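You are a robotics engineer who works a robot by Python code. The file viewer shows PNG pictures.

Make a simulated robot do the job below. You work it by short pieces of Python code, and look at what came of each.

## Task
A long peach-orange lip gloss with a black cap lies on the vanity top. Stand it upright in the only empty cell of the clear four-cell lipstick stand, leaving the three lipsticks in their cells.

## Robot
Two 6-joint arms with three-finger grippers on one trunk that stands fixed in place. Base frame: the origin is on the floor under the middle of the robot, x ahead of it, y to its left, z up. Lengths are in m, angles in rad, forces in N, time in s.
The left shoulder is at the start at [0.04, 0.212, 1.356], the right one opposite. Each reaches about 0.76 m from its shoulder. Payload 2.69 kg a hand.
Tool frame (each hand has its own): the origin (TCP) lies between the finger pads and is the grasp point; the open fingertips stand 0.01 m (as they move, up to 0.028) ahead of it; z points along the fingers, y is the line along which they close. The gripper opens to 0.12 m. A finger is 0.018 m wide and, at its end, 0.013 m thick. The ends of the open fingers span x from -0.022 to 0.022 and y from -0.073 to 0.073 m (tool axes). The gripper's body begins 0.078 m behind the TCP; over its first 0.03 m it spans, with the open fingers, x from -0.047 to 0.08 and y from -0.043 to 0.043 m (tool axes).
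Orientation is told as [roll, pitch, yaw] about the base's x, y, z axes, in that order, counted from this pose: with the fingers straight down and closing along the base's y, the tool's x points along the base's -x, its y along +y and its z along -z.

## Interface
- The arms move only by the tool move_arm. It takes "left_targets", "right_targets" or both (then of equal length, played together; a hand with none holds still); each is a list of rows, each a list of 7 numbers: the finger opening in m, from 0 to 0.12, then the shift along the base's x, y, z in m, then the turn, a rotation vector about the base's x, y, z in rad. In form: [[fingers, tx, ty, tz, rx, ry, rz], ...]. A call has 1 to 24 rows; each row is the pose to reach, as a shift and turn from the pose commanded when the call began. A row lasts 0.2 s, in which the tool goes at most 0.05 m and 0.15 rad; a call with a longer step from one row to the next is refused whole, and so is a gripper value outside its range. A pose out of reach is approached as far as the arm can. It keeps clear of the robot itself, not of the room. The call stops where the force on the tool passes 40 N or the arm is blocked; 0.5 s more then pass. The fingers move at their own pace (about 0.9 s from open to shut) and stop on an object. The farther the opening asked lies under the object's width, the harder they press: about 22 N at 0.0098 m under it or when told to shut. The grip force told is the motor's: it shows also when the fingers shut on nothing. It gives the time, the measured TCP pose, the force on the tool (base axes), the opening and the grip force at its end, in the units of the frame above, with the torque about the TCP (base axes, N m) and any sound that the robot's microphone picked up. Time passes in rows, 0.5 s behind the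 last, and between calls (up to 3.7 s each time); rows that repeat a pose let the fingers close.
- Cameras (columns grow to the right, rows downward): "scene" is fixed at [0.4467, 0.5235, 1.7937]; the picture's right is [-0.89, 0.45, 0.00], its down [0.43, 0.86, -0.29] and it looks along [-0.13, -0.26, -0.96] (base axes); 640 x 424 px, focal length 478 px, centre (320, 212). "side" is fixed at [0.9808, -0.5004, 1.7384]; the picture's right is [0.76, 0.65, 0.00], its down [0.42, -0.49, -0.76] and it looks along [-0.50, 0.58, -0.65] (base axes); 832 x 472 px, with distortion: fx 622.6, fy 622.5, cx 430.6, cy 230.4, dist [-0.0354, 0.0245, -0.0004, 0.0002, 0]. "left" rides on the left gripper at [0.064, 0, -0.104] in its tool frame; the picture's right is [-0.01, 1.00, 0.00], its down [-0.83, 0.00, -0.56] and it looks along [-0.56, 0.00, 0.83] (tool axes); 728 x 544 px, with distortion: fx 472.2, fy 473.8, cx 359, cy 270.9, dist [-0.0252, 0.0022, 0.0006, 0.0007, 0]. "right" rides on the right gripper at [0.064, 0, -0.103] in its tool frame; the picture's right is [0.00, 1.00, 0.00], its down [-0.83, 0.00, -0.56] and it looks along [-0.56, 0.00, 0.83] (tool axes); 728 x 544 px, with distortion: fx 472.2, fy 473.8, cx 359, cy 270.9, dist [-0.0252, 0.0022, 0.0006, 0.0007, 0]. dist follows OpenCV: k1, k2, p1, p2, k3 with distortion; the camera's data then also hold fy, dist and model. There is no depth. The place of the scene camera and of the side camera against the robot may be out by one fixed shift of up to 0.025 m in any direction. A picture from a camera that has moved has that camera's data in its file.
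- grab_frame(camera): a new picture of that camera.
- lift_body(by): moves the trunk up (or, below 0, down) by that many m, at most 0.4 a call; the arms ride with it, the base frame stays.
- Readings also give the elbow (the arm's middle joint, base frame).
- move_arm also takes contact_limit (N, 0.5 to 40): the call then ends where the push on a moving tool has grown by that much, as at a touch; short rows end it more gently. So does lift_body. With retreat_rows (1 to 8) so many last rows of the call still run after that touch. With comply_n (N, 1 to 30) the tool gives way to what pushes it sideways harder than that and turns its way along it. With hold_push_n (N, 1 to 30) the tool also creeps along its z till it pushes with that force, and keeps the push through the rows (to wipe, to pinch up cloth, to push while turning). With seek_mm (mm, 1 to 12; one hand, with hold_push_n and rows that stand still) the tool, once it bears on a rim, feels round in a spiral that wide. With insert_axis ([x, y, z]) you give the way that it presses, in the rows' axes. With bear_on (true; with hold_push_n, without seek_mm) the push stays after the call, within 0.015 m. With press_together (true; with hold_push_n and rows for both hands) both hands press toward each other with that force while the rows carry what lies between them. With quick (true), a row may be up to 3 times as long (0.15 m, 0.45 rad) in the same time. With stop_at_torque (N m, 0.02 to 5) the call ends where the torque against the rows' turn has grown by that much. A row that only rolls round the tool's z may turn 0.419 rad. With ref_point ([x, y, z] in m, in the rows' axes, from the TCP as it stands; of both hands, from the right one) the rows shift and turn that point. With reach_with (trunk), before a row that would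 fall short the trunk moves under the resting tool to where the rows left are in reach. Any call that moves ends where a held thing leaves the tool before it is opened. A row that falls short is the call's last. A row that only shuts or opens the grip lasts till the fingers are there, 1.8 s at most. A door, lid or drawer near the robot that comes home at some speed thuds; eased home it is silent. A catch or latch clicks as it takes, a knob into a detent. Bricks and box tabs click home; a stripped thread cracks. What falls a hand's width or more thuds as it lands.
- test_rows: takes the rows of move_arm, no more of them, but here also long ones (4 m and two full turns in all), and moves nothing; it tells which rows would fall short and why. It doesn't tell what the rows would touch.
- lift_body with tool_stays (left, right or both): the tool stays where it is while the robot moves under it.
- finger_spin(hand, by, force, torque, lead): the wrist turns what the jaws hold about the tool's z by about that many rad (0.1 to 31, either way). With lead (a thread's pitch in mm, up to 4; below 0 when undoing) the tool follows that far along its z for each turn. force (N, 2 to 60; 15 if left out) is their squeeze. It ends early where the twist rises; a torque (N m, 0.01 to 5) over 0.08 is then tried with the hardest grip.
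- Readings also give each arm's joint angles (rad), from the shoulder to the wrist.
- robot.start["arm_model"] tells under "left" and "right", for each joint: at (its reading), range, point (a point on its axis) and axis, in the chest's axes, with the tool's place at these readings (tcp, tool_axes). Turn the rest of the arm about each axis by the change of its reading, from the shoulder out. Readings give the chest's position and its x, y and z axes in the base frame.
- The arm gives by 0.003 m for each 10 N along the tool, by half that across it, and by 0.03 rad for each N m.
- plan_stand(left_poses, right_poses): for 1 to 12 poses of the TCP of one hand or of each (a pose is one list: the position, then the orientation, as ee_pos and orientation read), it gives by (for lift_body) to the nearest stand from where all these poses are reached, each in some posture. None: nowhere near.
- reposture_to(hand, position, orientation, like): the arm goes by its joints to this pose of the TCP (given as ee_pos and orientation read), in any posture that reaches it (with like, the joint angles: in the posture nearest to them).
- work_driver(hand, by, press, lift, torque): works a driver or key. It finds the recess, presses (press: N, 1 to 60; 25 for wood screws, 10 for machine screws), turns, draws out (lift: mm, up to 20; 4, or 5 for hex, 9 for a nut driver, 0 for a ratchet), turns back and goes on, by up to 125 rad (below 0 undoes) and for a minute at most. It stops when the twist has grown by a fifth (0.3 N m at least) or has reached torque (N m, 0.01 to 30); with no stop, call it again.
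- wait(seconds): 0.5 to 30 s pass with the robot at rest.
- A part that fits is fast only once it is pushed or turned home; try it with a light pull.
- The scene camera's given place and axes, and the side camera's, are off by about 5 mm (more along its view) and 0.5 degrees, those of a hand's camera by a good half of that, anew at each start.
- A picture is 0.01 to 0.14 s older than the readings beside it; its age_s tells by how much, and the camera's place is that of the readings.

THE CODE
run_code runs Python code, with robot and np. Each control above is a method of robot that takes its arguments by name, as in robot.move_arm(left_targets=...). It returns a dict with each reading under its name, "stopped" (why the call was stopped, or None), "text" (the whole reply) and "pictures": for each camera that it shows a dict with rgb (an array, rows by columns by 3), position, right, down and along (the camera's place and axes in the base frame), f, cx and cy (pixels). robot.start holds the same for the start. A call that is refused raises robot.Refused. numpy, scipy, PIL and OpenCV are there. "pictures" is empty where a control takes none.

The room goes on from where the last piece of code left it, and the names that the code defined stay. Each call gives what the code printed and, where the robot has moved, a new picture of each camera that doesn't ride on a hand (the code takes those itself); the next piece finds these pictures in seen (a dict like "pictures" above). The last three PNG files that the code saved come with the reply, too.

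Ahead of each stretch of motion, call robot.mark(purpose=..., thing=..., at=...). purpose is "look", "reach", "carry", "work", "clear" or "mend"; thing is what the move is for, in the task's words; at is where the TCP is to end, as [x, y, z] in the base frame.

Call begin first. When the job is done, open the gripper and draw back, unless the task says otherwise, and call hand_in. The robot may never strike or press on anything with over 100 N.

Request:
begin()

```text
The code runs in /workdir/runs/start0.
clock: 0.0
left_ee_pos: [0.2755, 0.398, 1.0719]
left_orientation: [0.0, 0.0, 0.0]
left_ft_force: [0.5, 0.6, 0.9]
left_torque: [0.02, 0.01, 0.02]
left_gripper_width: 0.12
left_grip_force: 0.0
left_joint angles: [-0.22, 1.506, 0.0, 2.149, 1.396, -1.422, 0.583]
left_elbow: [0.0638, 0.5077, 1.3315]
right_ee_pos: [0.4547, -0.2123, 0.9107]
right_orientation: [0.001, 0.0, 0.0]
right_ft_force: [-1.2, 0.0, -0.3]
right_torque: [0.02, 0.03, 0.01]
right_gripper_width: 0.1199
right_grip_force: 0.0
right_joint angles: [0.536, 0.0, 0.0, 1.201, 0.0, -1.738, 0.0]
right_elbow: [0.2121, -0.2102, 1.1195]
trunk travel left (down, up): [-0.483, 0.014]
chest position: [0.0009, 0.0, 1.356]
chest axes: [[1.0, 0.0, -0.0002], [0.0, 1.0, -0.0002], [0.0002, 0.0002, 1.0]]
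at 0 s; pictures: scene, side
```

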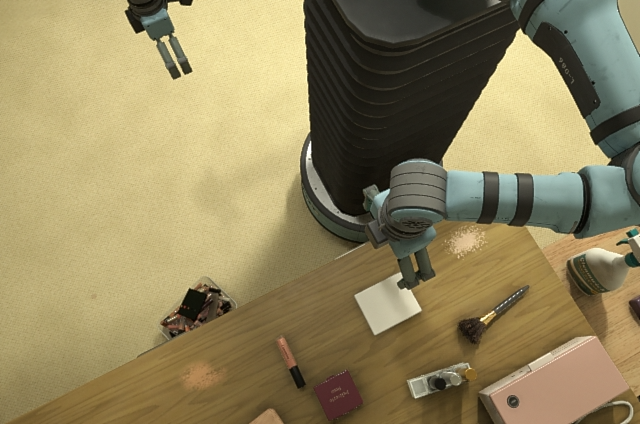

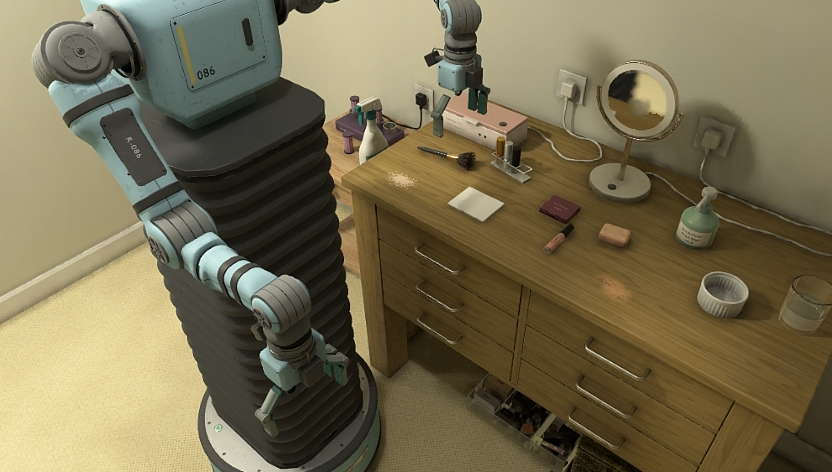

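```python
from PIL import Image
import cv2
print(robot.start.keys())
print(robot.start['arm_model'])
P=robot.start['pictures']
for k,v in P.items():
    print(k,{a:b for a,b in v.items() if a!='rgb'})
def crop(p,box,s,name):
    im=Image.fromarray(np.asarray(p['rgb']).astype(np.uint8)).crop(box)
    im=im.resize((int(im.width*s),int(im.height*s)),Image.BICUBIC); im.save(name)
crop(P['scene'],(260,310,500,424),5,'a.png')
crop(P['side'],(470,120,610,270),7,'b.png')
r=robot.grab_frame(camera='left')
print(r['text'])
L=r['pictures']['left']
print({a:b for a,b in L.items() if a!='rgb'})
Image.fromarray(L['rgb']).save('c.png')
```

```text
dict_keys(['stopped', 'text', 'clock', 'left_ee_pos', 'left_orientation', 'left_ft_force', 'left_torque', 'left_gripper_width', 'left_grip_force', 'left_joint angles', 'left_elbow', 'right_ee_pos', 'right_orientation', 'right_ft_force', 'right_torque', 'right_gripper_width', 'right_grip_force', 'right_joint angles', 'right_elbow', 'trunk travel left (down, up)', 'chest position', 'chest axes', 'pictures', 'arm_model'])
{'left': {'at': [-0.21974, 1.50674, 0.0, 2.14902, 1.39679, -1.42192, 0.58364], 'range': [[-1.15192, 2.96706], [-0.40143, 2.56563], [0.0, 0.0], [0.03491, 2.51327], [-2.86234, 2.86234], [-2.00713, 2.00713], [-3.00197, 3.00197]], 'point': [[0.0398, 0.1471, 0.0001], [0.0398, 0.2118, 0.0001], [0.0386, 0.2996, -0.0053], [0.0628, 0.5044, -0.0242], [0.1403, 0.4858, -0.0403], [0.2743, 0.3972, -0.0643], [0.2743, 0.3972, -0.1193]], 'axis': [[0.0, -1.0, -0.0002], [0.976, 0.0, -0.2178], [0.0, 0.0, 0.0], [-0.2174, -0.0639, -0.974], [-0.8249, 0.5454, 0.1483], [-0.5515, -0.8342, 0.0001], [0.0001, 0.0, 1.0]], 'slides': [False, False, False, False, False, False, False], 'tcp': [0.2742, 0.3972, -0.2847], 'tool_axes': [[-1.0, 0.0006, 0.0001], [0.0006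, 1.0, 0.0], [-0.0001, 0.0, -1.0]]}, 'right': {'at': [0.53634, 0.0, 0.0, 1.20131, 0.0, -1.73765, 0.0], 'range': [[-1.15192, 2.96706], [-0.40143, 2.56563], [0.0, 0.0], [0.03491, 2.51327], [-2.86234, 2.86234], [-2.00713, 2.00713], [-3.00197, 3.00197]], 'point': [[0.0398, -0.1476, 0.0001], [0.0398, -0.2123, 0.0001], [0.0847, -0.2123, -0.0755], [0.2135, -0.2123, -0.2377], [0.2934, -0.2123, -0.2523], [0.4536, -0.2123, -0.2253], [0.4536, -0.2123, -0.2803]], 'axis': [[0.0, -1.0, -0.0002], [-0.8595, 0.0001, -0.5112], [0.0, 0.0, 0.0], [0.0, -1.0, -0.0002], [0.9861, 0.0, 0.1662], [0.0, -1.0, -0.0001], [0.0002, 0.0001, -1.0]], 'slides': [False, False, False, False, False, False, False], 'tcp': [0.4536, -0.2122, -0.4457], 'tool_axes': [[-1.0, 0.0001, -0.0002], [0.0001, 1.0, 0.0001], [0.0002, 0.0001, -1.0]]}}
scene {'position': array([0.4467, 0.5235, 1.7937]), 'right': array([-0.8934,  0.4493,  0.    ]), 'down': array([ 0.4301,  0.8552, -0.289 ]), 'along': array([-0.1299, -0.2582, -0.9573]), 'f': 477.9, 'cx': 320.0, 'cy': 212.0, 'age_s': 0.052}
right {'position': array([ 0.3898, -0.2121,  1.0131]), 'right': array([-4.4e-03,  1.0e+00,  3.0e-04]), 'down': array([0.8309, 0.0035, 0.5563]), 'along': array([ 0.5563,  0.0027, -0.8309]), 'f': 472.2, 'cx': 359.0, 'cy': 270.9, 'fy': 473.8, 'dist': array([-0.0252,  0.0022,  0.0006,  0.0007,  0.    ]), 'model': 'radial', 'age_s': 0.046}
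left {'position': array([0.2072, 0.3979, 1.1754]), 'right': array([ 4.3e-03,  1.0e+00, -1.0e-04]), 'down': array([ 0.8318, -0.0036,  0.5551]), 'along': array([ 0.5551, -0.0025, -0.8318]), 'f': 472.2, 'cx': 359.0, 'cy': 270.9, 'fy': 473.8, 'dist': array([-0.0252,  0.0022,  0.0006,  0.0007,  0.    ]), 'model': 'radial', 'age_s': 0.039}
side {'position': array([ 0.9808, -0.5004,  1.7384]), 'right': array([0.7608, 0.649 , 0.    ]), 'down': array([ 0.4194, -0.4916, -0.7631]), 'along': array([-0.4953,  0.5806, -0.6463]), 'f': 622.6, 'cx': 430.6, 'cy': 230.4, 'fy': 622.5, 'dist': array([-0.0354,  0.0245, -0.0004,  0.0002,  0.    ]), 'model': 'radial', 'age_s': 0.021}
taken
{'position': array([0.2072, 0.3979, 1.1754]), 'right': array([ 4.3e-03,  1.0e+00, -1.0e-04]), 'down': array([ 0.8318, -0.0036,  0.5551]), 'along': array([ 0.5551, -0.0025, -0.8318]), 'f': 472.2, 'cx': 359.0, 'cy': 270.9, 'fy': 473.8, 'dist': array([-0.0252,  0.0022,  0.0006,  0.0007,  0.    ]), 'model': 'radial', 'age_s': 0.039}
at 0 s; pictures: a.png, b.png, c.png
```

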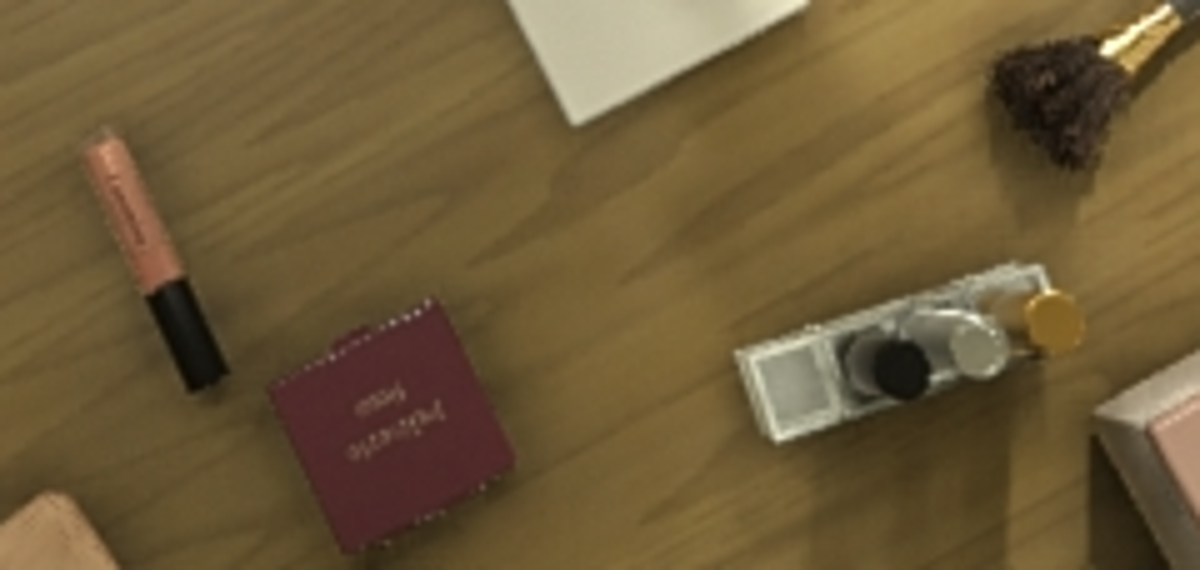

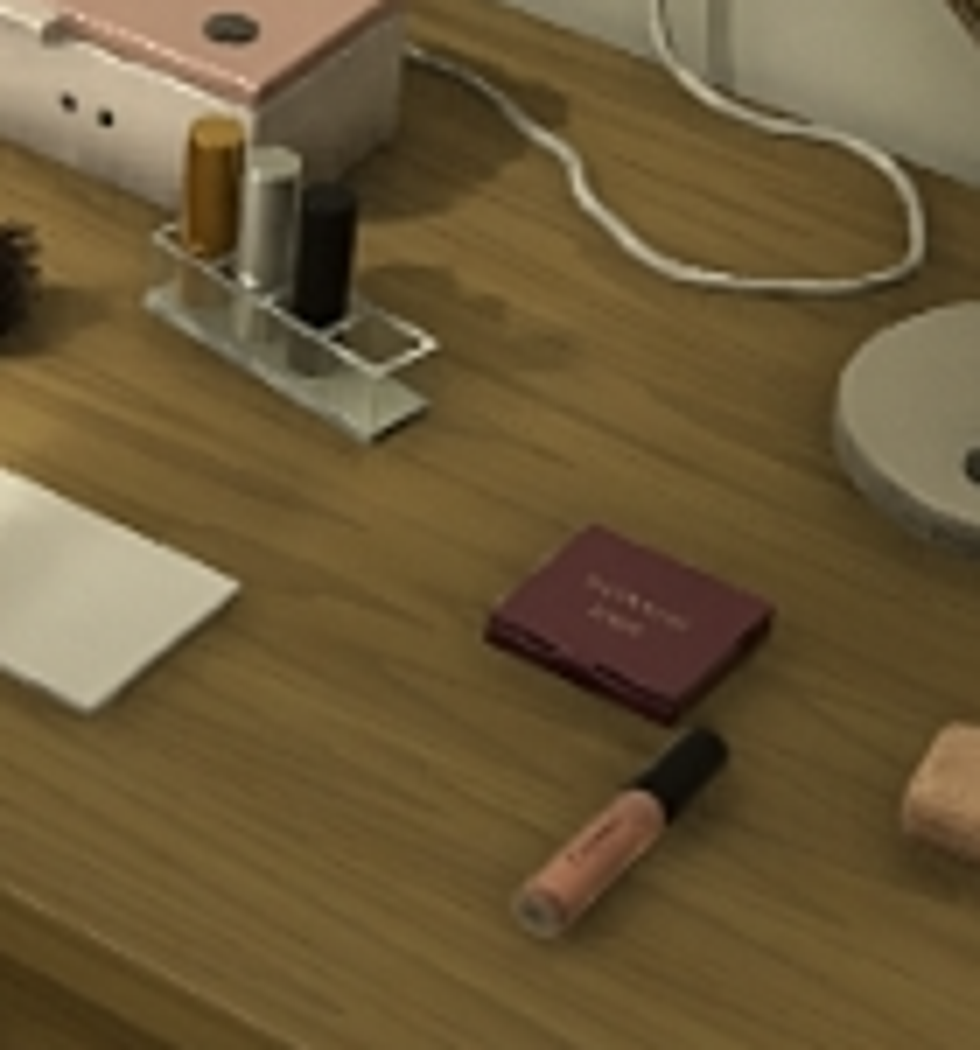

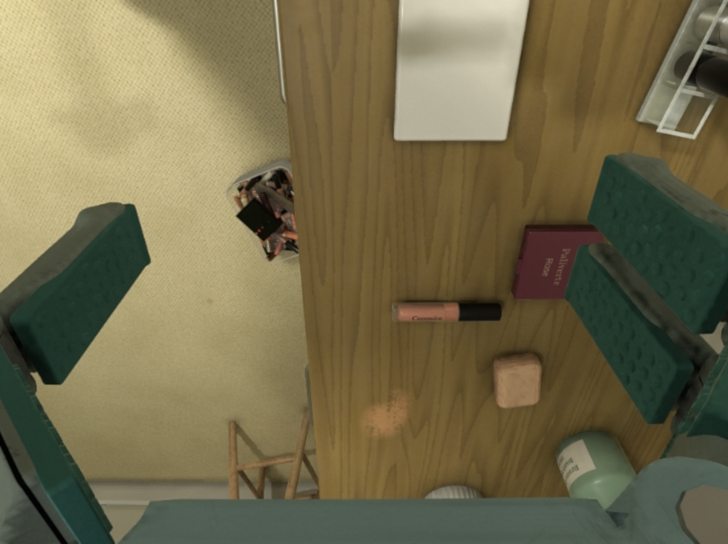

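```python
from scipy.spatial.transform import Rotation as Rot
from scipy.optimize import least_squares
def KD(p):
    K=np.array([[p['f'],0,p['cx']],[0,p.get('fy',p['f']),p['cy']],[0,0,1.]])
    return K,np.array(p.get('dist',np.zeros(5)),float)
def RC(p): return np.array([p['right'],p['down'],p['along']],float)
def ray(p,uv):
    K,D=KD(p)
    n=cv2.undistortPoints(np.array([[uv]],float),K,D)[0,0]
    d=RC(p).T@np.array([n[0],n[1],1]); return np.array(p['position'],float),d/np.linalg.norm(d)
def proj(p,X):
    K,D=KD(p); X=np.atleast_2d(np.array(X,float))
    c=(X-p['position'])@RC(p).T
    return cv2.projectPoints(c,np.zeros(3),np.zeros(3),K,D)[0][:,0,:].squeeze()
def tri(obs):
    A=np.zeros((3,3));b=np.zeros(3)
    for p,uv in obs:
        o,d=ray(p,uv);M=np.eye(3)-np.outer(d,d);A+=M;b+=M@o
    X=np.linalg.solve(A,b)
    return X.round(4),[ (proj(p,X)-uv).round(1) for p,uv in obs]
def onz(p,uv,z):
    o,d=ray(p,uv);return o+d*(z-o[2])/d[2]
S=P['scene'];D=P['side']
sc=lambda x,y:(260+x/5-.5,310+y/5-.5)
sd=lambda x,y:(470+x/7-.5,120+y/7-.5)
crop(L,(620,0,728,150),7,'a.png')
crop(L,(380,210,620,340),5,'b.png')
pts={'paper corner':[(S,sc(577,125)),(D,sd(240,585)),(L,(506,140))],
'gloss bottom':[(S,sc(100,137)),(D,sd(537,915)),(L,(392,312))],
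'gloss top':[(S,sc(209,383)),(D,sd(712,745)),(L,(501,312))],
'stand top c1':[(S,sc(738,353)),(D,sd(380,372)),(L,(658,130))],
'stand top c2':[(S,sc(778,442)),(D,sd(437,345)),(L,(694,138))],
'pal':[(S,sc(270,388)),(D,sd(675,704)),(L,(517,297))],
}
for k,o in pts.items():
    print(k,tri(o),'\n   ',tri(o[:2]),'\n   ',tri(o[1:]),'\n   ',tri([o[0],o[2]]))
```

```text
paper corner (array([0.3318, 0.5286, 0.8016]), [array([-2.8, -2.6]), array([-2.1,  1.5]), array([15.5,  1.4])]) 
    (array([0.3306, 0.5364, 0.8015]), [array([-0.4,  0.7]), array([-0.7, -0.1])]) 
    (array([0.3342, 0.5207, 0.8076]), [array([-3. ,  1.5]), array([7.4, 6.8])]) 
    (array([0.3319, 0.5287, 0.7839]), [array([-3.7, -2.1]), array([ 9.6, -5.4])])
gloss bottom (array([0.5053, 0.4442, 0.8067]), [array([-3.4, -3.8]), array([-2.9,  1.4]), array([14.6,  2.1])]) 
    (array([0.5043, 0.4546, 0.8033]), [array([-0.6,  0.8]), array([-0.9, -0.1])]) 
    (array([0.5074, 0.4362, 0.8111]), [array([-3.8,  2.1]), array([6.9, 6.6])]) 
    (array([0.5053, 0.4417, 0.7992]), [array([-3.6, -4.8]), array([11.5, -2.5])])
gloss top (array([0.5064, 0.5508, 0.8076]), [array([-2.4, -2.3]), array([-2.6,  2.1]), array([12.1,  3.2])]) 
    (array([0.506 , 0.5577, 0.8096]), [array([-0.7,  1. ]), array([-1.1, -0.1])]) 
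    (array([0.5077, 0.5451, 0.8108]), [array([-3.2,  2.5]), array([7.1, 6.3])]) 
    (array([0.5081, 0.5497, 0.7961]), [array([-3.2, -2.7]), array([ 7.7, -2.6])])
stand top c1 (array([0.3177, 0.6336, 0.8267]), [array([-1. , -1.8]), array([-1.8,  2.6]), array([15.2,  4.2])]) 
    (array([0.3192, 0.6368, 0.8337]), [array([-0.2,  0.4]), array([-0.4, -0. ])]) 
    (array([0.3183, 0.6274, 0.8313]), [array([-2.8,  2.2]), array([10.2,  7.1])]) 
    (array([0.3179, 0.6369, 0.8063]), [array([-2. , -0.5]), array([ 5. , -3.6])])
stand top c2 (array([0.3219, 0.667 , 0.8234]), [array([-2.5, -2. ]), array([-1.4,  2.4]), array([17.7,  0.6])]) 
    (array([0.3209, 0.672 , 0.8278]), [array([-0.3,  0.5]), array([-0.5, -0. ])]) 
    (array([0.3241, 0.6577, 0.8298]), [array([-2.5,  2.2]), array([9.8, 6.2])]) 
    (array([0.3224, 0.6705, 0.8061]), [array([-3.5, -0.8]), array([ 8.4, -5.8])])
pal (array([0.4863, 0.5628, 0.8078]), [array([-2.6, -2.4]), array([-2.1,  1.8]), array([12. ,  2.2])]) 
    (array([0.4853, 0.5698, 0.8087]), [array([-0.5,  0.8]), array([-0.8, -0. ])]) 
    (array([0.4876, 0.5565, 0.8114]), [array([-2.7,  2.2]), array([6.5, 5.6])]) 
    (array([0.4878, 0.5622, 0.7974]), [array([-3.3, -2.6]), array([ 8. , -2.9])])
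at 0 s; pictures: a.png, b.png
```

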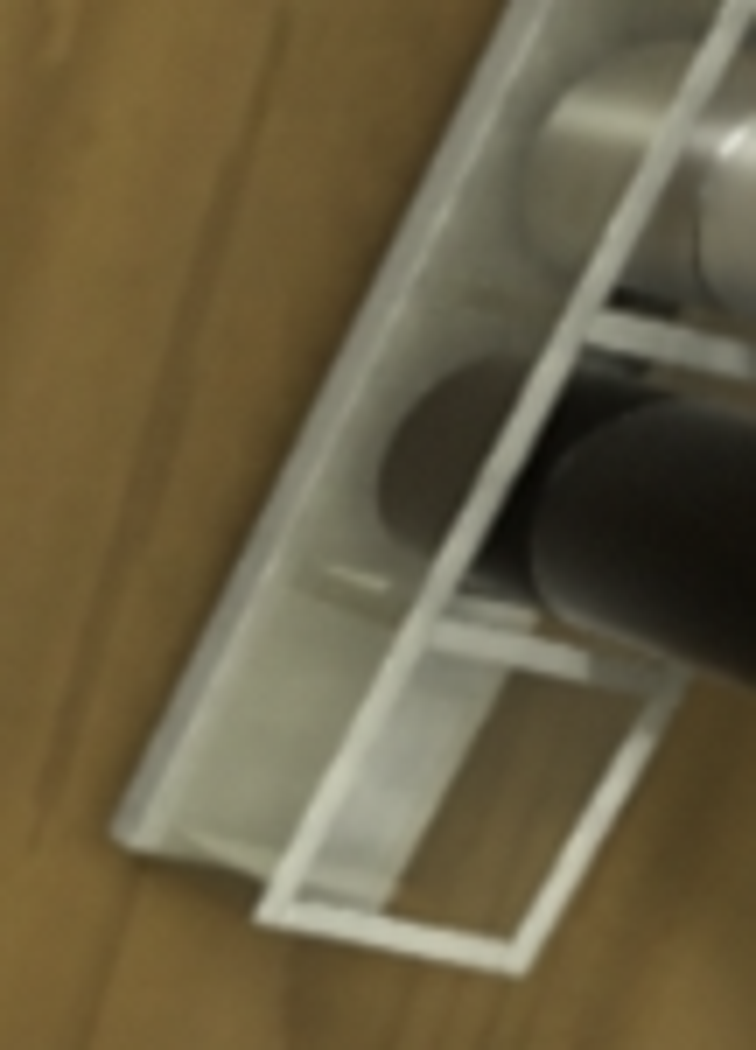

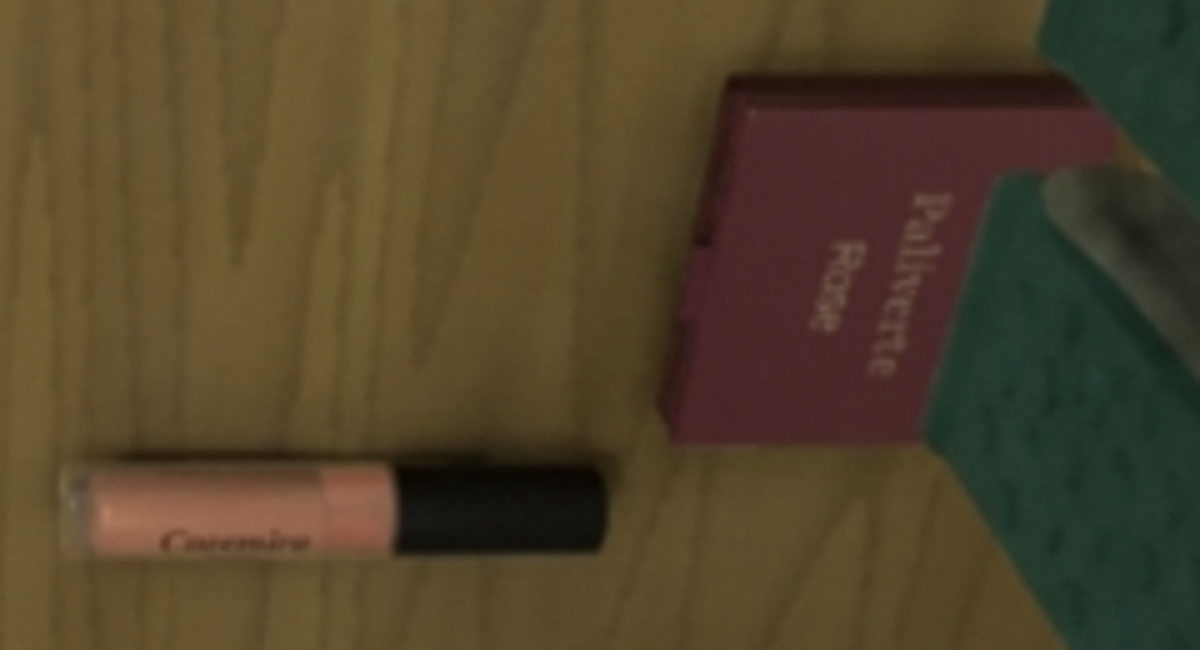

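```python
def avg(cam,n=6):
    ps=[robot.grab_frame(camera=cam)['pictures'][cam] for i in range(n)]
    p=dict(ps[-1]); p['rgb']=np.mean([q['rgb'] for q in ps],0).round().astype(np.uint8); return p
S=avg('scene');D=avg('side');L=avg('left')
crop(S,(340,220,480,350),7,'a.png')
crop(D,(410,60,550,230),6,'b.png')
crop(S,(395,345,495,410),12,'c.png')
for tilt in [0,4,6,8,10,12,15]:
    R=Rot.from_rotvec([0,-np.radians(tilt),0])*Rot.from_euler('z',-np.pi/2)
    zt=R.apply([0,0,-1])
    for y in [0.49,0.505,0.52]:
        p=np.array([0.505,y,0.81])-0.02*zt
        r=robot.plan_stand(left_poses=[list(p)+list(R.as_euler('xyz'))])
        print(tilt,y,zt.round(2),r['text'])
```

```text
0 0.49 [ 0.  0. -1.] by: None
0 0.505 [ 0.  0. -1.] by: None
0 0.52 [ 0.  0. -1.] by: None
4 0.49 [ 0.07  0.   -1.  ] by: None
4 0.505 [ 0.07  0.   -1.  ] by: None
4 0.52 [ 0.07  0.   -1.  ] by: None
6 0.49 [ 0.1   0.   -0.99] by: None
6 0.505 [ 0.1   0.   -0.99] by: None
6 0.52 [ 0.1   0.   -0.99] by: None
8 0.49 [ 0.14  0.   -0.99] by: None
8 0.505 [ 0.14  0.   -0.99] by: None
8 0.52 [ 0.14  0.   -0.99] by: None
10 0.49 [ 0.17  0.   -0.98] by: -0.3
10 0.505 [ 0.17  0.   -0.98] by: None
10 0.52 [ 0.17  0.   -0.98] by: None
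12 0.49 [ 0.21  0.   -0.98] by: -0.3
12 0.505 [ 0.21  0.   -0.98] by: -0.3
12 0.52 [ 0.21  0.   -0.98] by: None
15 0.49 [ 0.26  0.   -0.97] by: -0.3
15 0.505 [ 0.26  0.   -0.97] by: -0.3
15 0.52 [ 0.26  0.   -0.97] by: -0.3
at 0 s; pictures: scene, side, a.png, b.png, c.png
```

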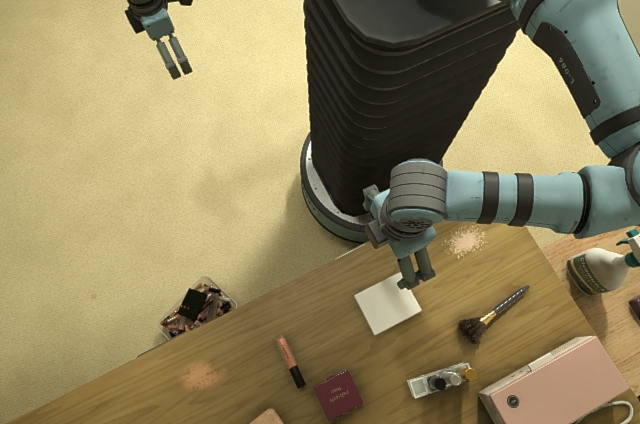

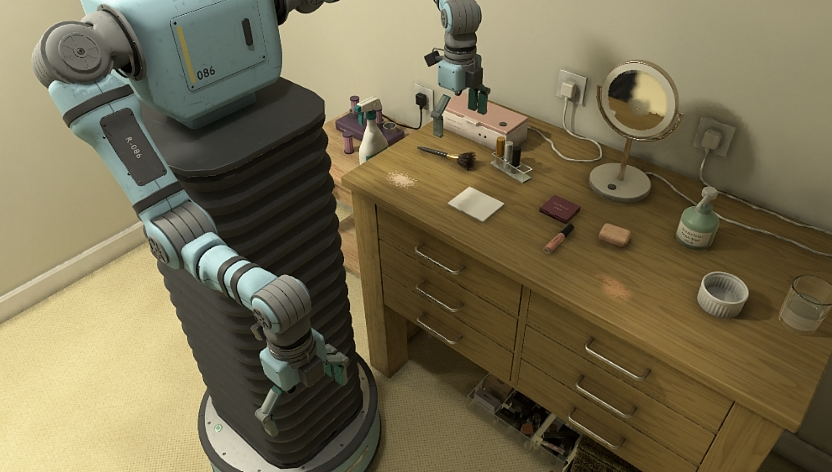

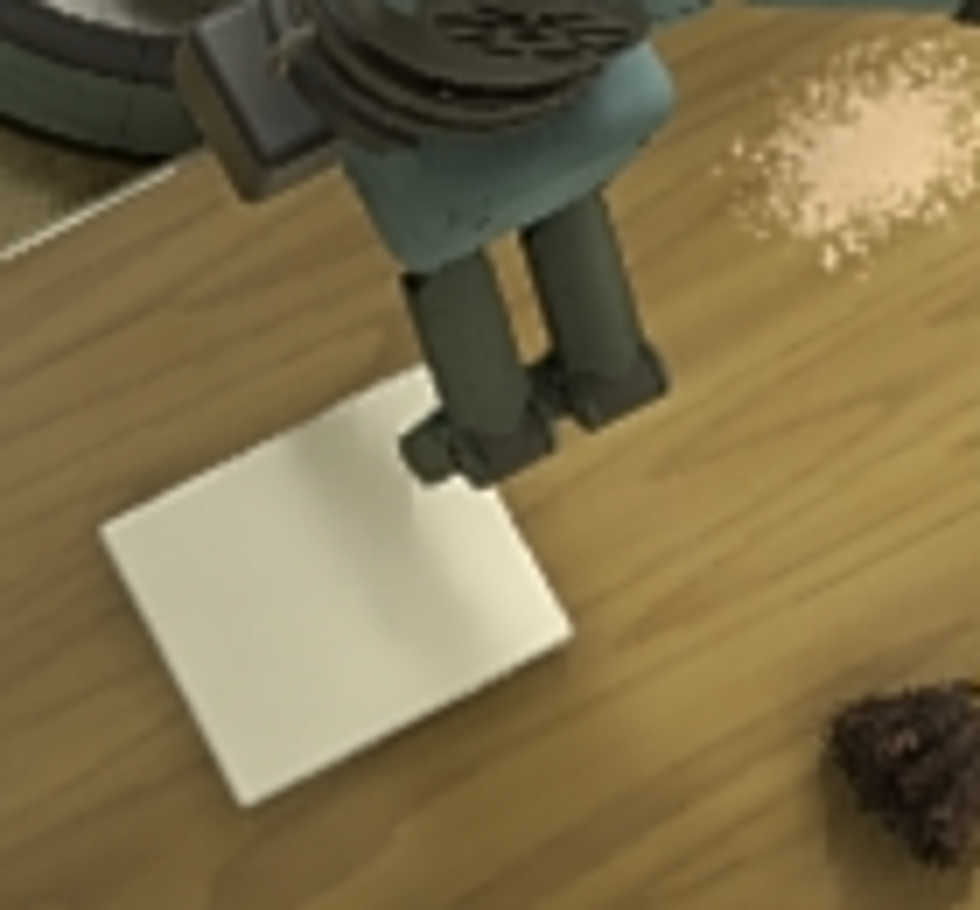

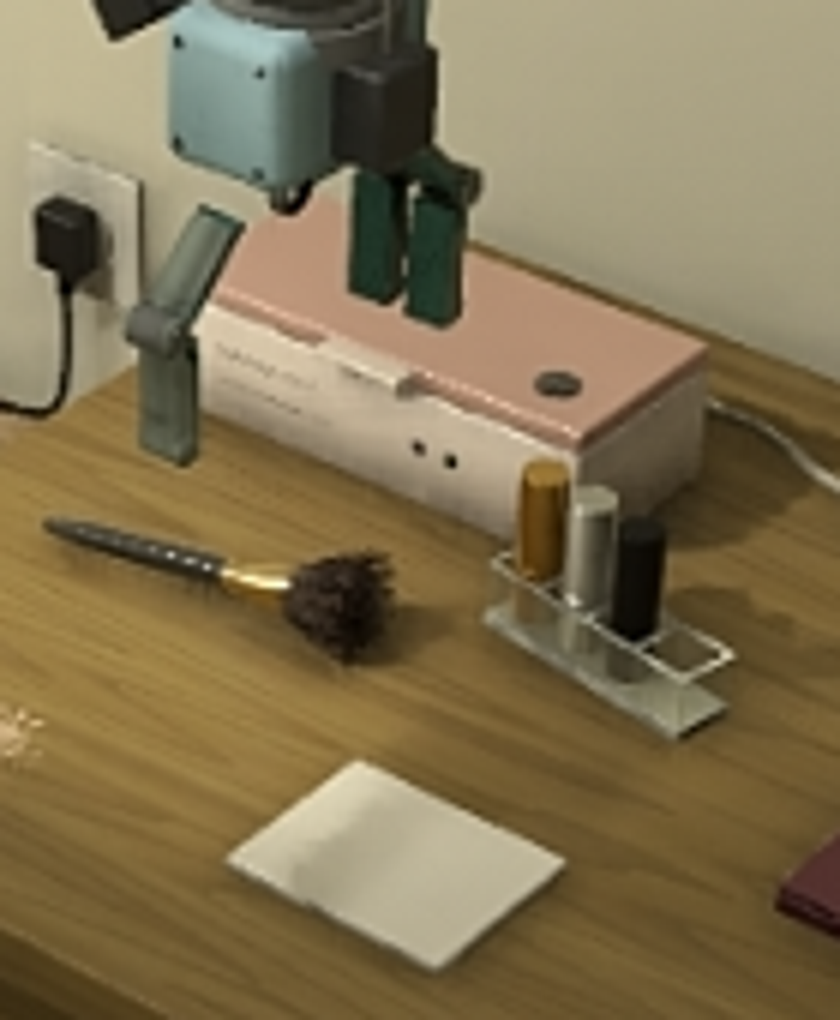

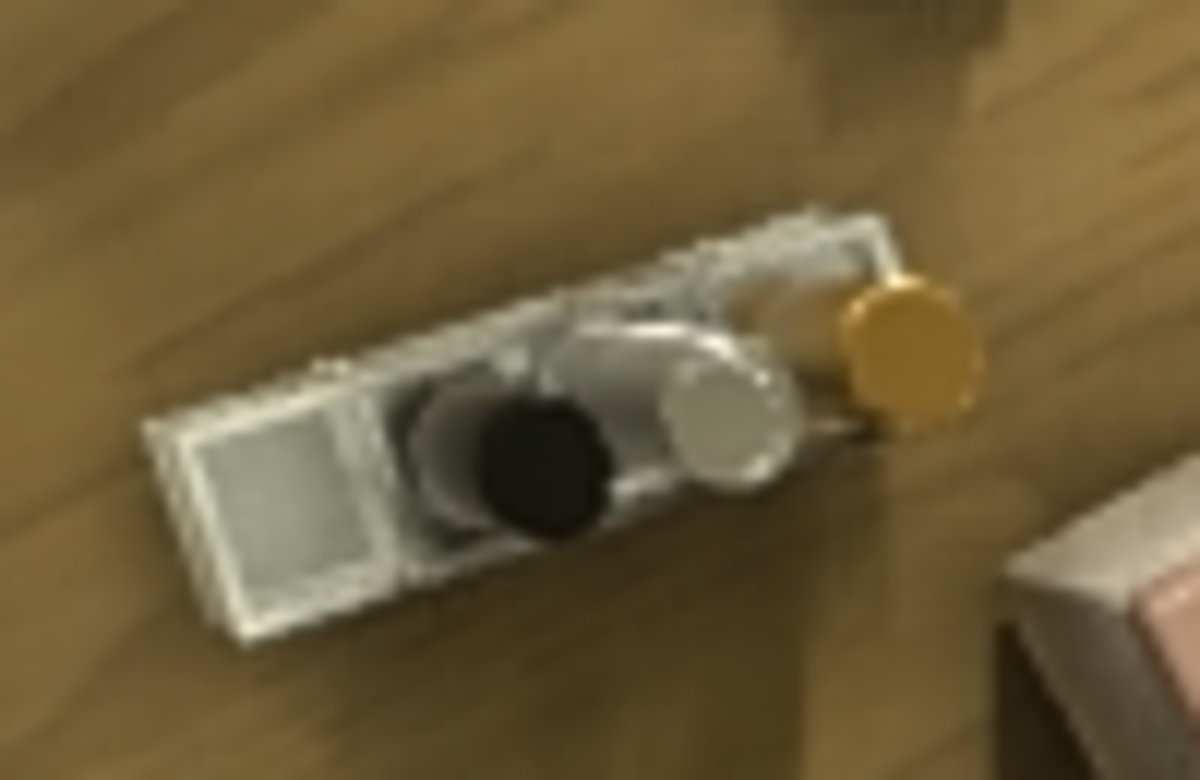

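```python
def cc(x0,y0,s): return lambda x,y:(x0+x/s-.5,y0+y/s-.5)
R0=np.diag([-1.,1,-1])
def pose(r,h='left'):
    return np.array(r[h+'_ee_pos']),Rot.from_euler('xyz',r[h+'_orientation']).as_matrix()@R0
pl,Rl=pose(robot.start); pr,Rr=pose(robot.start,'right')
tips=[(0.022,0.06,0.01),(0.004,0.06,0.01),(-0.004,0.06,0.01),(-0.022,0.06,0.01),(0.009,-0.06,0.01),(-0.009,-0.06,0.01),(0.009,-0.073,0.01),(-0.009,-0.073,0.01),(0.022,0.073,0.01),(-0.022,0.073,0.01)]
def overlay(p,X,box,s,name):
    im=Image.fromarray(p['rgb']).crop(box); im=np.array(im.resize((int(im.width*s),int(im.height*s)),Image.BICUBIC))
    for u in np.atleast_2d(proj(p,X)):
        cv2.circle(im,(int((u[0]+.5-box[0])*s),int((u[1]+.5-box[1])*s)),3,(255,0,0),-1)
    if name: Image.fromarray(im).save(name)
    return im
XL=np.array(tips)@Rl.T+pl; XR=np.array(tips)@Rr.T+pr
print(proj(L,XL).round(1))
overlay(S,XR,(120,0,210,90),9,'a.png')
overlay(D,XR,(240,330,360,450),8,'b.png')
overlay(L,XL,(0,120,728,440),2,'c.png')
print(proj(D,XL).round(1))
```

```text
[[594.9 174.1]
 [577.4 235.6]
 [570.4 260.1]
 [556.2 309.8]
 [139.6 221.3]
 [155.6 276.1]
 [ 92.6 221.6]
 [111.8 276.3]
 [645.  174.1]
 [598.1 309.6]]
[[462.1 111. ]
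 [468.7 113.7]
 [471.6 114.9]
 [478.3 117.7]
 [430.9 135.2]
 [437.7 138.2]
 [426.8 137.8]
 [433.5 140.8]
 [465.8 108.8]
 [481.9 115.3]]
at 0 s; pictures: a.png, b.png, c.png
```

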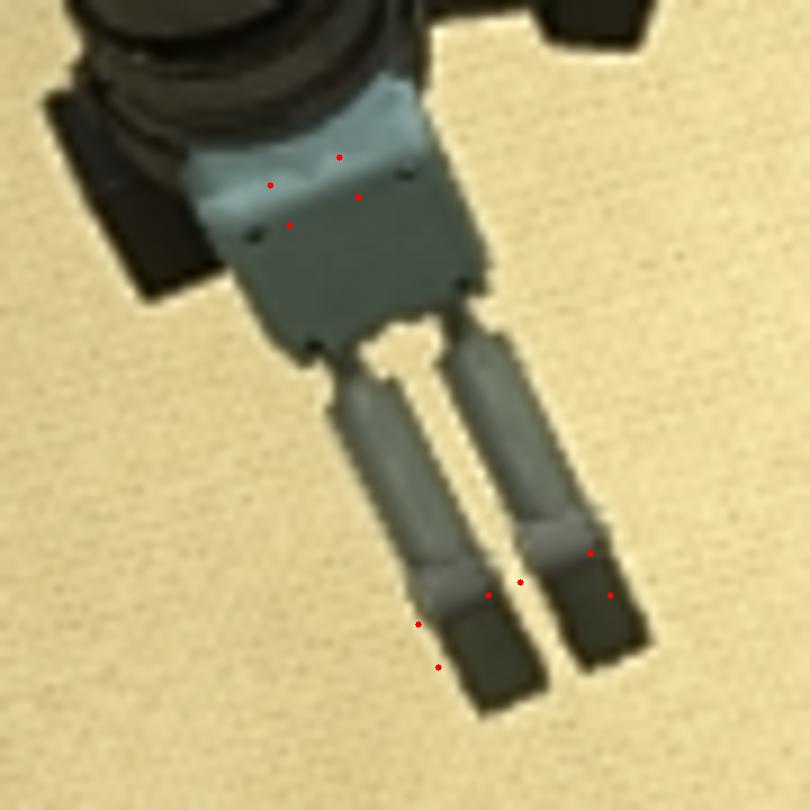

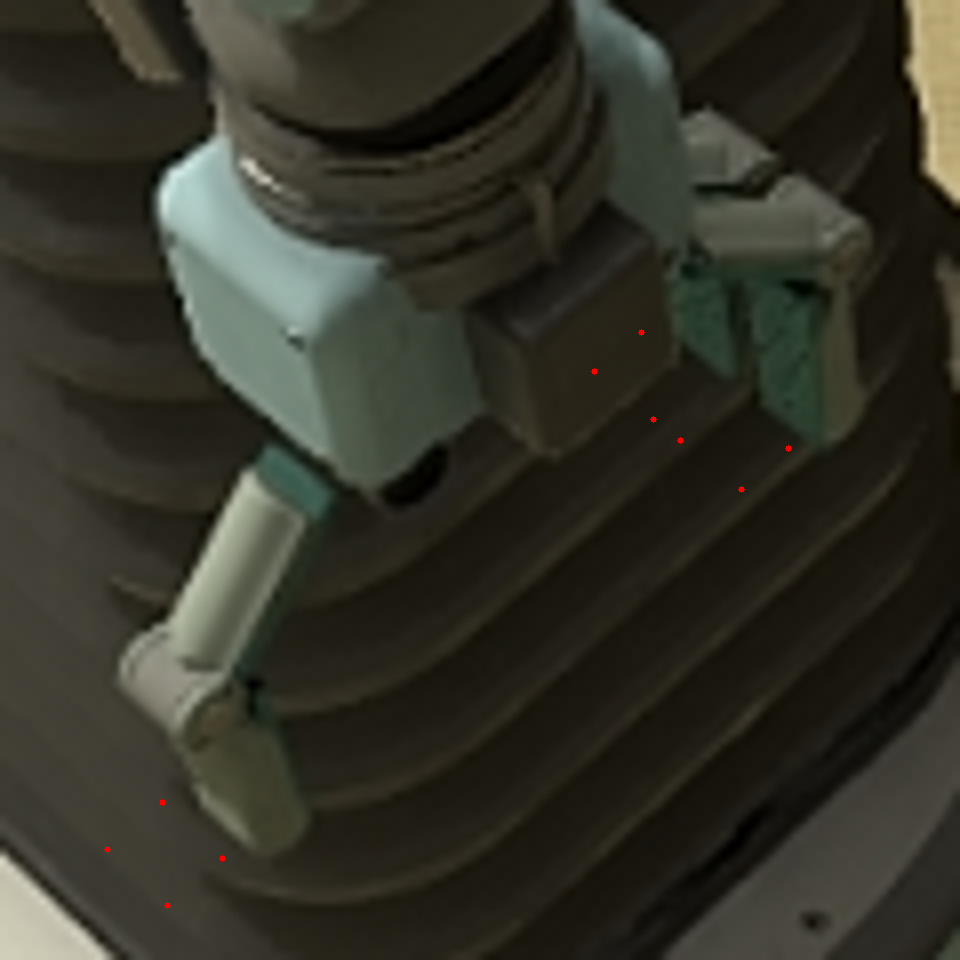

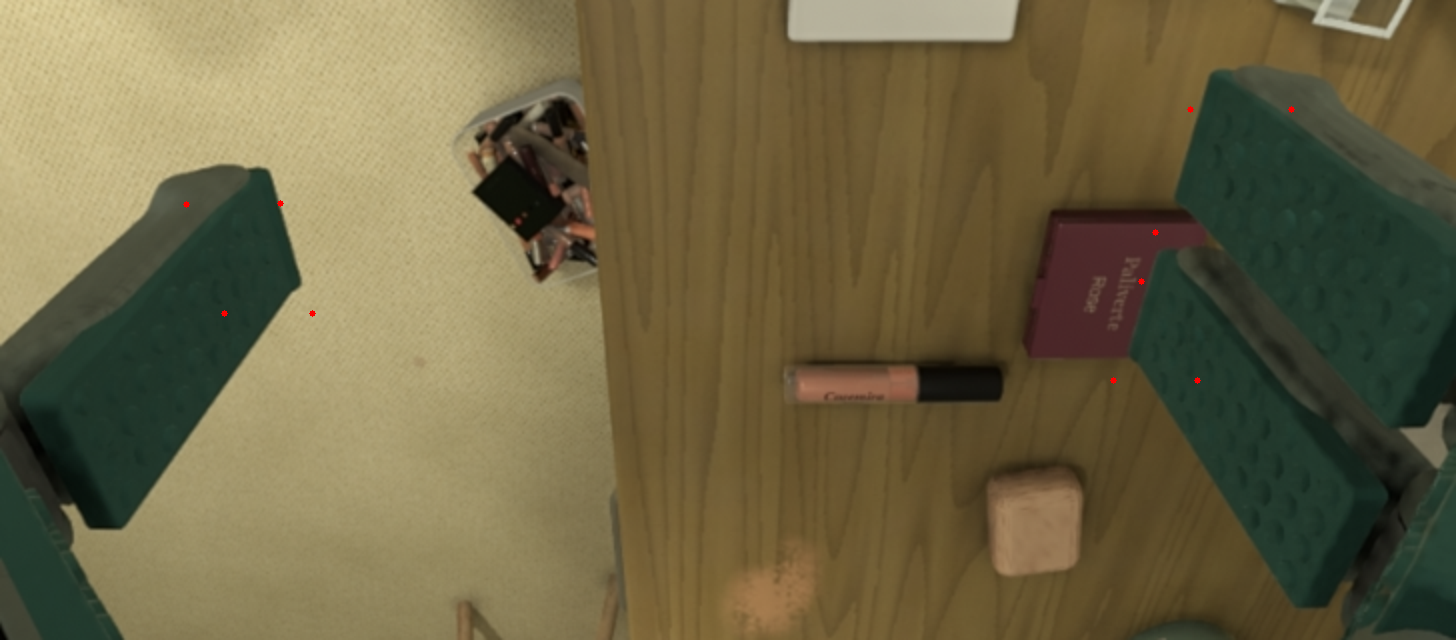

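```python
a=cc(340,220,7); b=cc(410,60,6); c=cc(395,345,12); l1=cc(620,0,7); l2=cc(380,210,5); l3=cc(0,120,2); sr=cc(120,0,9); dr=cc(240,330,8)
views={'S':(S,'scene',None),'D':(D,'side',None),'L0':(L,'left',(pl,Rl))}
obs={
'p1':{'S':a(100,530),'D':b(435,966),'L0':l3(787,41)},
'p2':{'S':a(243,807),'D':b(566,861),'L0':l3(1014,40)},
'p3':{'S':a(574,632),'D':b(357,760)},
'p4':{'S':a(425,365),'D':b(227,858)},
'c1t':{'S':c(172,432),'D':sd(380,374),'L0':l1(255,920)},
'c2t':{'S':c(243,645),'D':sd(439,345),'L0':l1(525,975)},
'c1b':{'S':c(143,425),'D':sd(370,443),'L0':l1(110,842)},
'c3t':{'S':c(880,213),'D':sd(152,235)},
'blk':{'S':c(545,468),'D':sd(330,198)},
'slv':{'S':c(728,422),'D':sd(273,160)},
'gld':{'S':c(912,354),'D':sd(217,132)},
'gb':{'S':sc(99,135),'D':sd(537,915),'L0':l2(62,511)},
'gm':{'S':sc(166,287),'D':sd(648,806),'L0':l2(390,510)},
'gt':{'S':sc(209,383),'D':sd(709,747),'L0':l2(602,510)},
'pa1':{'S':sc(270,388),'D':sd(675,704),'L0':l2(678,445)},
'pa2':{'S':sc(437,297),'D':sd(488,619),'L0':l2(745,108)},
'pa3':{'S':sc(517,464),'D':sd(592,524)},
'pa4':{'S':sc(345,556),'D':sd(777,607)},
}
known=[('L0',XL[0],l3(1212,72)),('L0',XL[1],l3(1176,200)),('L0',XL[2],l3(1160,251)),('L0',XL[3],l3(1130,354)),('L0',XL[4],l3(269,170)),('L0',XL[5],l3(301,284)),
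('D',XL[0],b(350,292)),('D',XL[1],b(392,305)),('D',XL[2],b(408,315)),('D',XL[3],b(450,328)),
('D',XR[3],dr(820,450)),('D',XR[1],dr(733,380)),('S',XR[8],sr(653,645)),('S',XR[9],sr(483,718))]
def corr(p,kind,ps,par):
    q=dict(p)
    if kind=='left':
        t=ps[1]@par[15:18]; w=ps[1]@par[18:21]
    elif kind=='scene': t=par[0:3]+par[3:6]; w=par[6:9]
    else: t=par[0:3]+par[9:12]; w=par[12:15]
    M=Rot.from_rotvec(w).as_matrix()
    q['position']=np.array(p['position'])+t
    for k in ('right','down','along'): q[k]=M@np.array(p[k])
    return q
sig=np.array([.015]*3+[.005]*3+[.007]*3+[.005]*3+[.007]*3+[.003]*3+[.004]*3)
def BA(extra=None,verbose=True):
    names=list(obs)
    X0=[tri([(views[v][0],uv) for v,uv in obs[n].items()])[0] for n in names]
    def res(x):
        par=x[:21];X=dict(zip(names,x[21:].reshape(-1,3)))
        C={v:corr(*views[v],par) for v in views}
        r=[par/sig]
        for n in names:
            for v,uv in obs[n].items(): r.append((proj(C[v],X[n])-uv)/(0.5 if v in 'SD' else 1.0))
        for v,Y,uv in known: r.append((proj(C[v],Y)-uv)/(0.8 if v in 'SD' else 3))
        r.append(np.array([X['p1'][2]-X[k][2] for k in('p2','p3','p4')]+[X['pa1'][2]-X[k][2] for k in('pa2','pa3','pa4')]+[X['gb'][2]-X[k][2] for k in('gm','gt')]+[X['c1t'][2]-X[k][2] for k in('c2t','c3t')]+list(X['c1t'][:2]-X['c1b'][:2]))/0.0005)
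        if extra: r.append(extra(X))
        return np.concatenate(r)
    s=least_squares(res,np.r_[np.zeros(21),np.ravel(X0)],x_scale=0.003,loss='soft_l1',f_scale=2)
    par=s.x[:21];X=dict(zip(names,s.x[21:].reshape(-1,3)))
    sdv=np.sqrt(np.diag(np.linalg.inv(s.jac.T@s.jac)))[21:].reshape(-1,3)
    C={v:corr(*views[v],par) for v in views}
    if verbose:
        print(par.reshape(-1,3).round(4),s.cost)
        for n,e in zip(names,sdv): print(n,X[n].round(4),(e*1000).round(1),{v:tuple((proj(C[v],X[n])-uv).round(1).tolist()) for v,uv in obs[n].items()})
        print([(v,(proj(C[v],Y)-uv).round(1).tolist()) for v,Y,uv in known])
    return par,X,C
par,X,C=BA()
```

```text
[[-0.0038 -0.0177 -0.0053]
 [ 0.001  -0.0038 -0.0011]
 [-0.0009 -0.0049  0.0041]
 [-0.0015  0.0019  0.0005]
 [-0.0016  0.0038 -0.0033]
 [-0.0056 -0.0011  0.0012]
 [-0.0026  0.0003 -0.0019]] 15.743186988443744
p1 [0.3337 0.4245 0.8068] [1.  1.1 1.7] {'S': (0.0, -0.5), 'D': (0.6, 0.0), 'L0': (0.2, -0.2)}
p2 [0.3334 0.5134 0.8068] [1.1 1.4 1.7] {'S': (0.4, 0.2), 'D': (0.5, -0.2), 'L0': (-1.2, -0.1)}
p3 [0.2256 0.5122 0.8068] [1.4 1.6 1.7] {'S': (-0.0, 0.1), 'D': (-0.1, 0.0)}
p4 [0.2262 0.4253 0.8068] [1.3 1.4 1.7] {'S': (-0.1, 0.0), 'D': (-0.1, -0.1)}
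c1t [0.3183 0.6151 0.8332] [1.1 1.7 1.9] {'S': (0.0, 0.1), 'D': (-0.3, 0.3), 'L0': (-0.0, 0.3)}
c2t [0.3239 0.6466 0.833 ] [1.1 1.8 1.9] {'S': (-0.2, -0.2), 'D': (-0.0, -0.2), 'L0': (0.4, 0.1)}
c1b [0.3184 0.6151 0.8032] [1.1 1.7 2.2] {'S': (-0.3, -0.1), 'D': (0.0, 0.1), 'L0': (0.6, -0.4)}
c3t [0.2019 0.6365 0.8332] [1.5 1.9 1.9] {'S': (-0.0, 0.2), 'D': (-0.3, 0.1)}
blk [0.2772 0.6385 0.88  ] [1.4 1.9 2.5] {'S': (0.0, -0.0), 'D': (0.0, 0.0)}
slv [0.2493 0.6446 0.8816] [1.5 2.  2.6] {'S': (0.2, -0.3), 'D': (0.5, 0.1)}
gld [0.2198 0.6491 0.8799] [1.5 2.  2.7] {'S': (0.0, -0.0), 'D': (0.0, 0.0)}
gb [0.5047 0.4304 0.8093] [1.2 1.3 1.6] {'S': (-0.5, -0.5), 'D': (-0.1, -0.5), 'L0': (0.9, 0.1)}
gm [0.5051 0.4952 0.8094] [1.2 1.4 1.6] {'S': (-0.0, -0.0), 'D': (-0.5, 0.6), 'L0': (0.9, 0.5)}
gt [0.5051 0.5355 0.8094] [1.3 1.5 1.6] {'S': (0.4, 0.4), 'D': (-0.2, 0.3), 'L0': (-0.8, 0.3)}
pa1 [0.4855 0.5464 0.813 ] [1.3 1.5 1.7] {'S': (-0.2, 0.1), 'D': (0.0, -0.4), 'L0': (-0.5, -0.5)}
pa2 [0.4126 0.5453 0.8129] [1.1 1.4 1.7] {'S': (-0.1, -0.0), 'D': (0.1, -0.4), 'L0': (-0.2, -0.1)}
pa3 [0.4127 0.6126 0.813 ] [1.3 1.7 1.7] {'S': (0.1, -0.0), 'D': (0.1, 0.2)}
pa4 [0.4861 0.6124 0.813 ] [1.4 1.7 1.7] {'S': (0.0, 0.1), 'D': (-0.1, 0.2)}
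[('L0', [-0.2, -0.8]), ('L0', [-1.1, 0.2]), ('L0', [-0.6, 0.4]), ('L0', [-0.9, 1.0]), ('L0', [0.4, -0.2]), ('L0', [1.1, 0.7]), ('D', [0.1, -0.4]), ('D', [-0.3, 0.0]), ('D', [0.0, -0.5]), ('D', [-0.3, 0.1]), ('D', [0.1, -0.0]), ('D', [-0.1, 0.1]), ('S', [0.3, 0.2]), ('S', [-0.1, 0.2])]
at 0 s; pictures: none, as the robot has not moved
```

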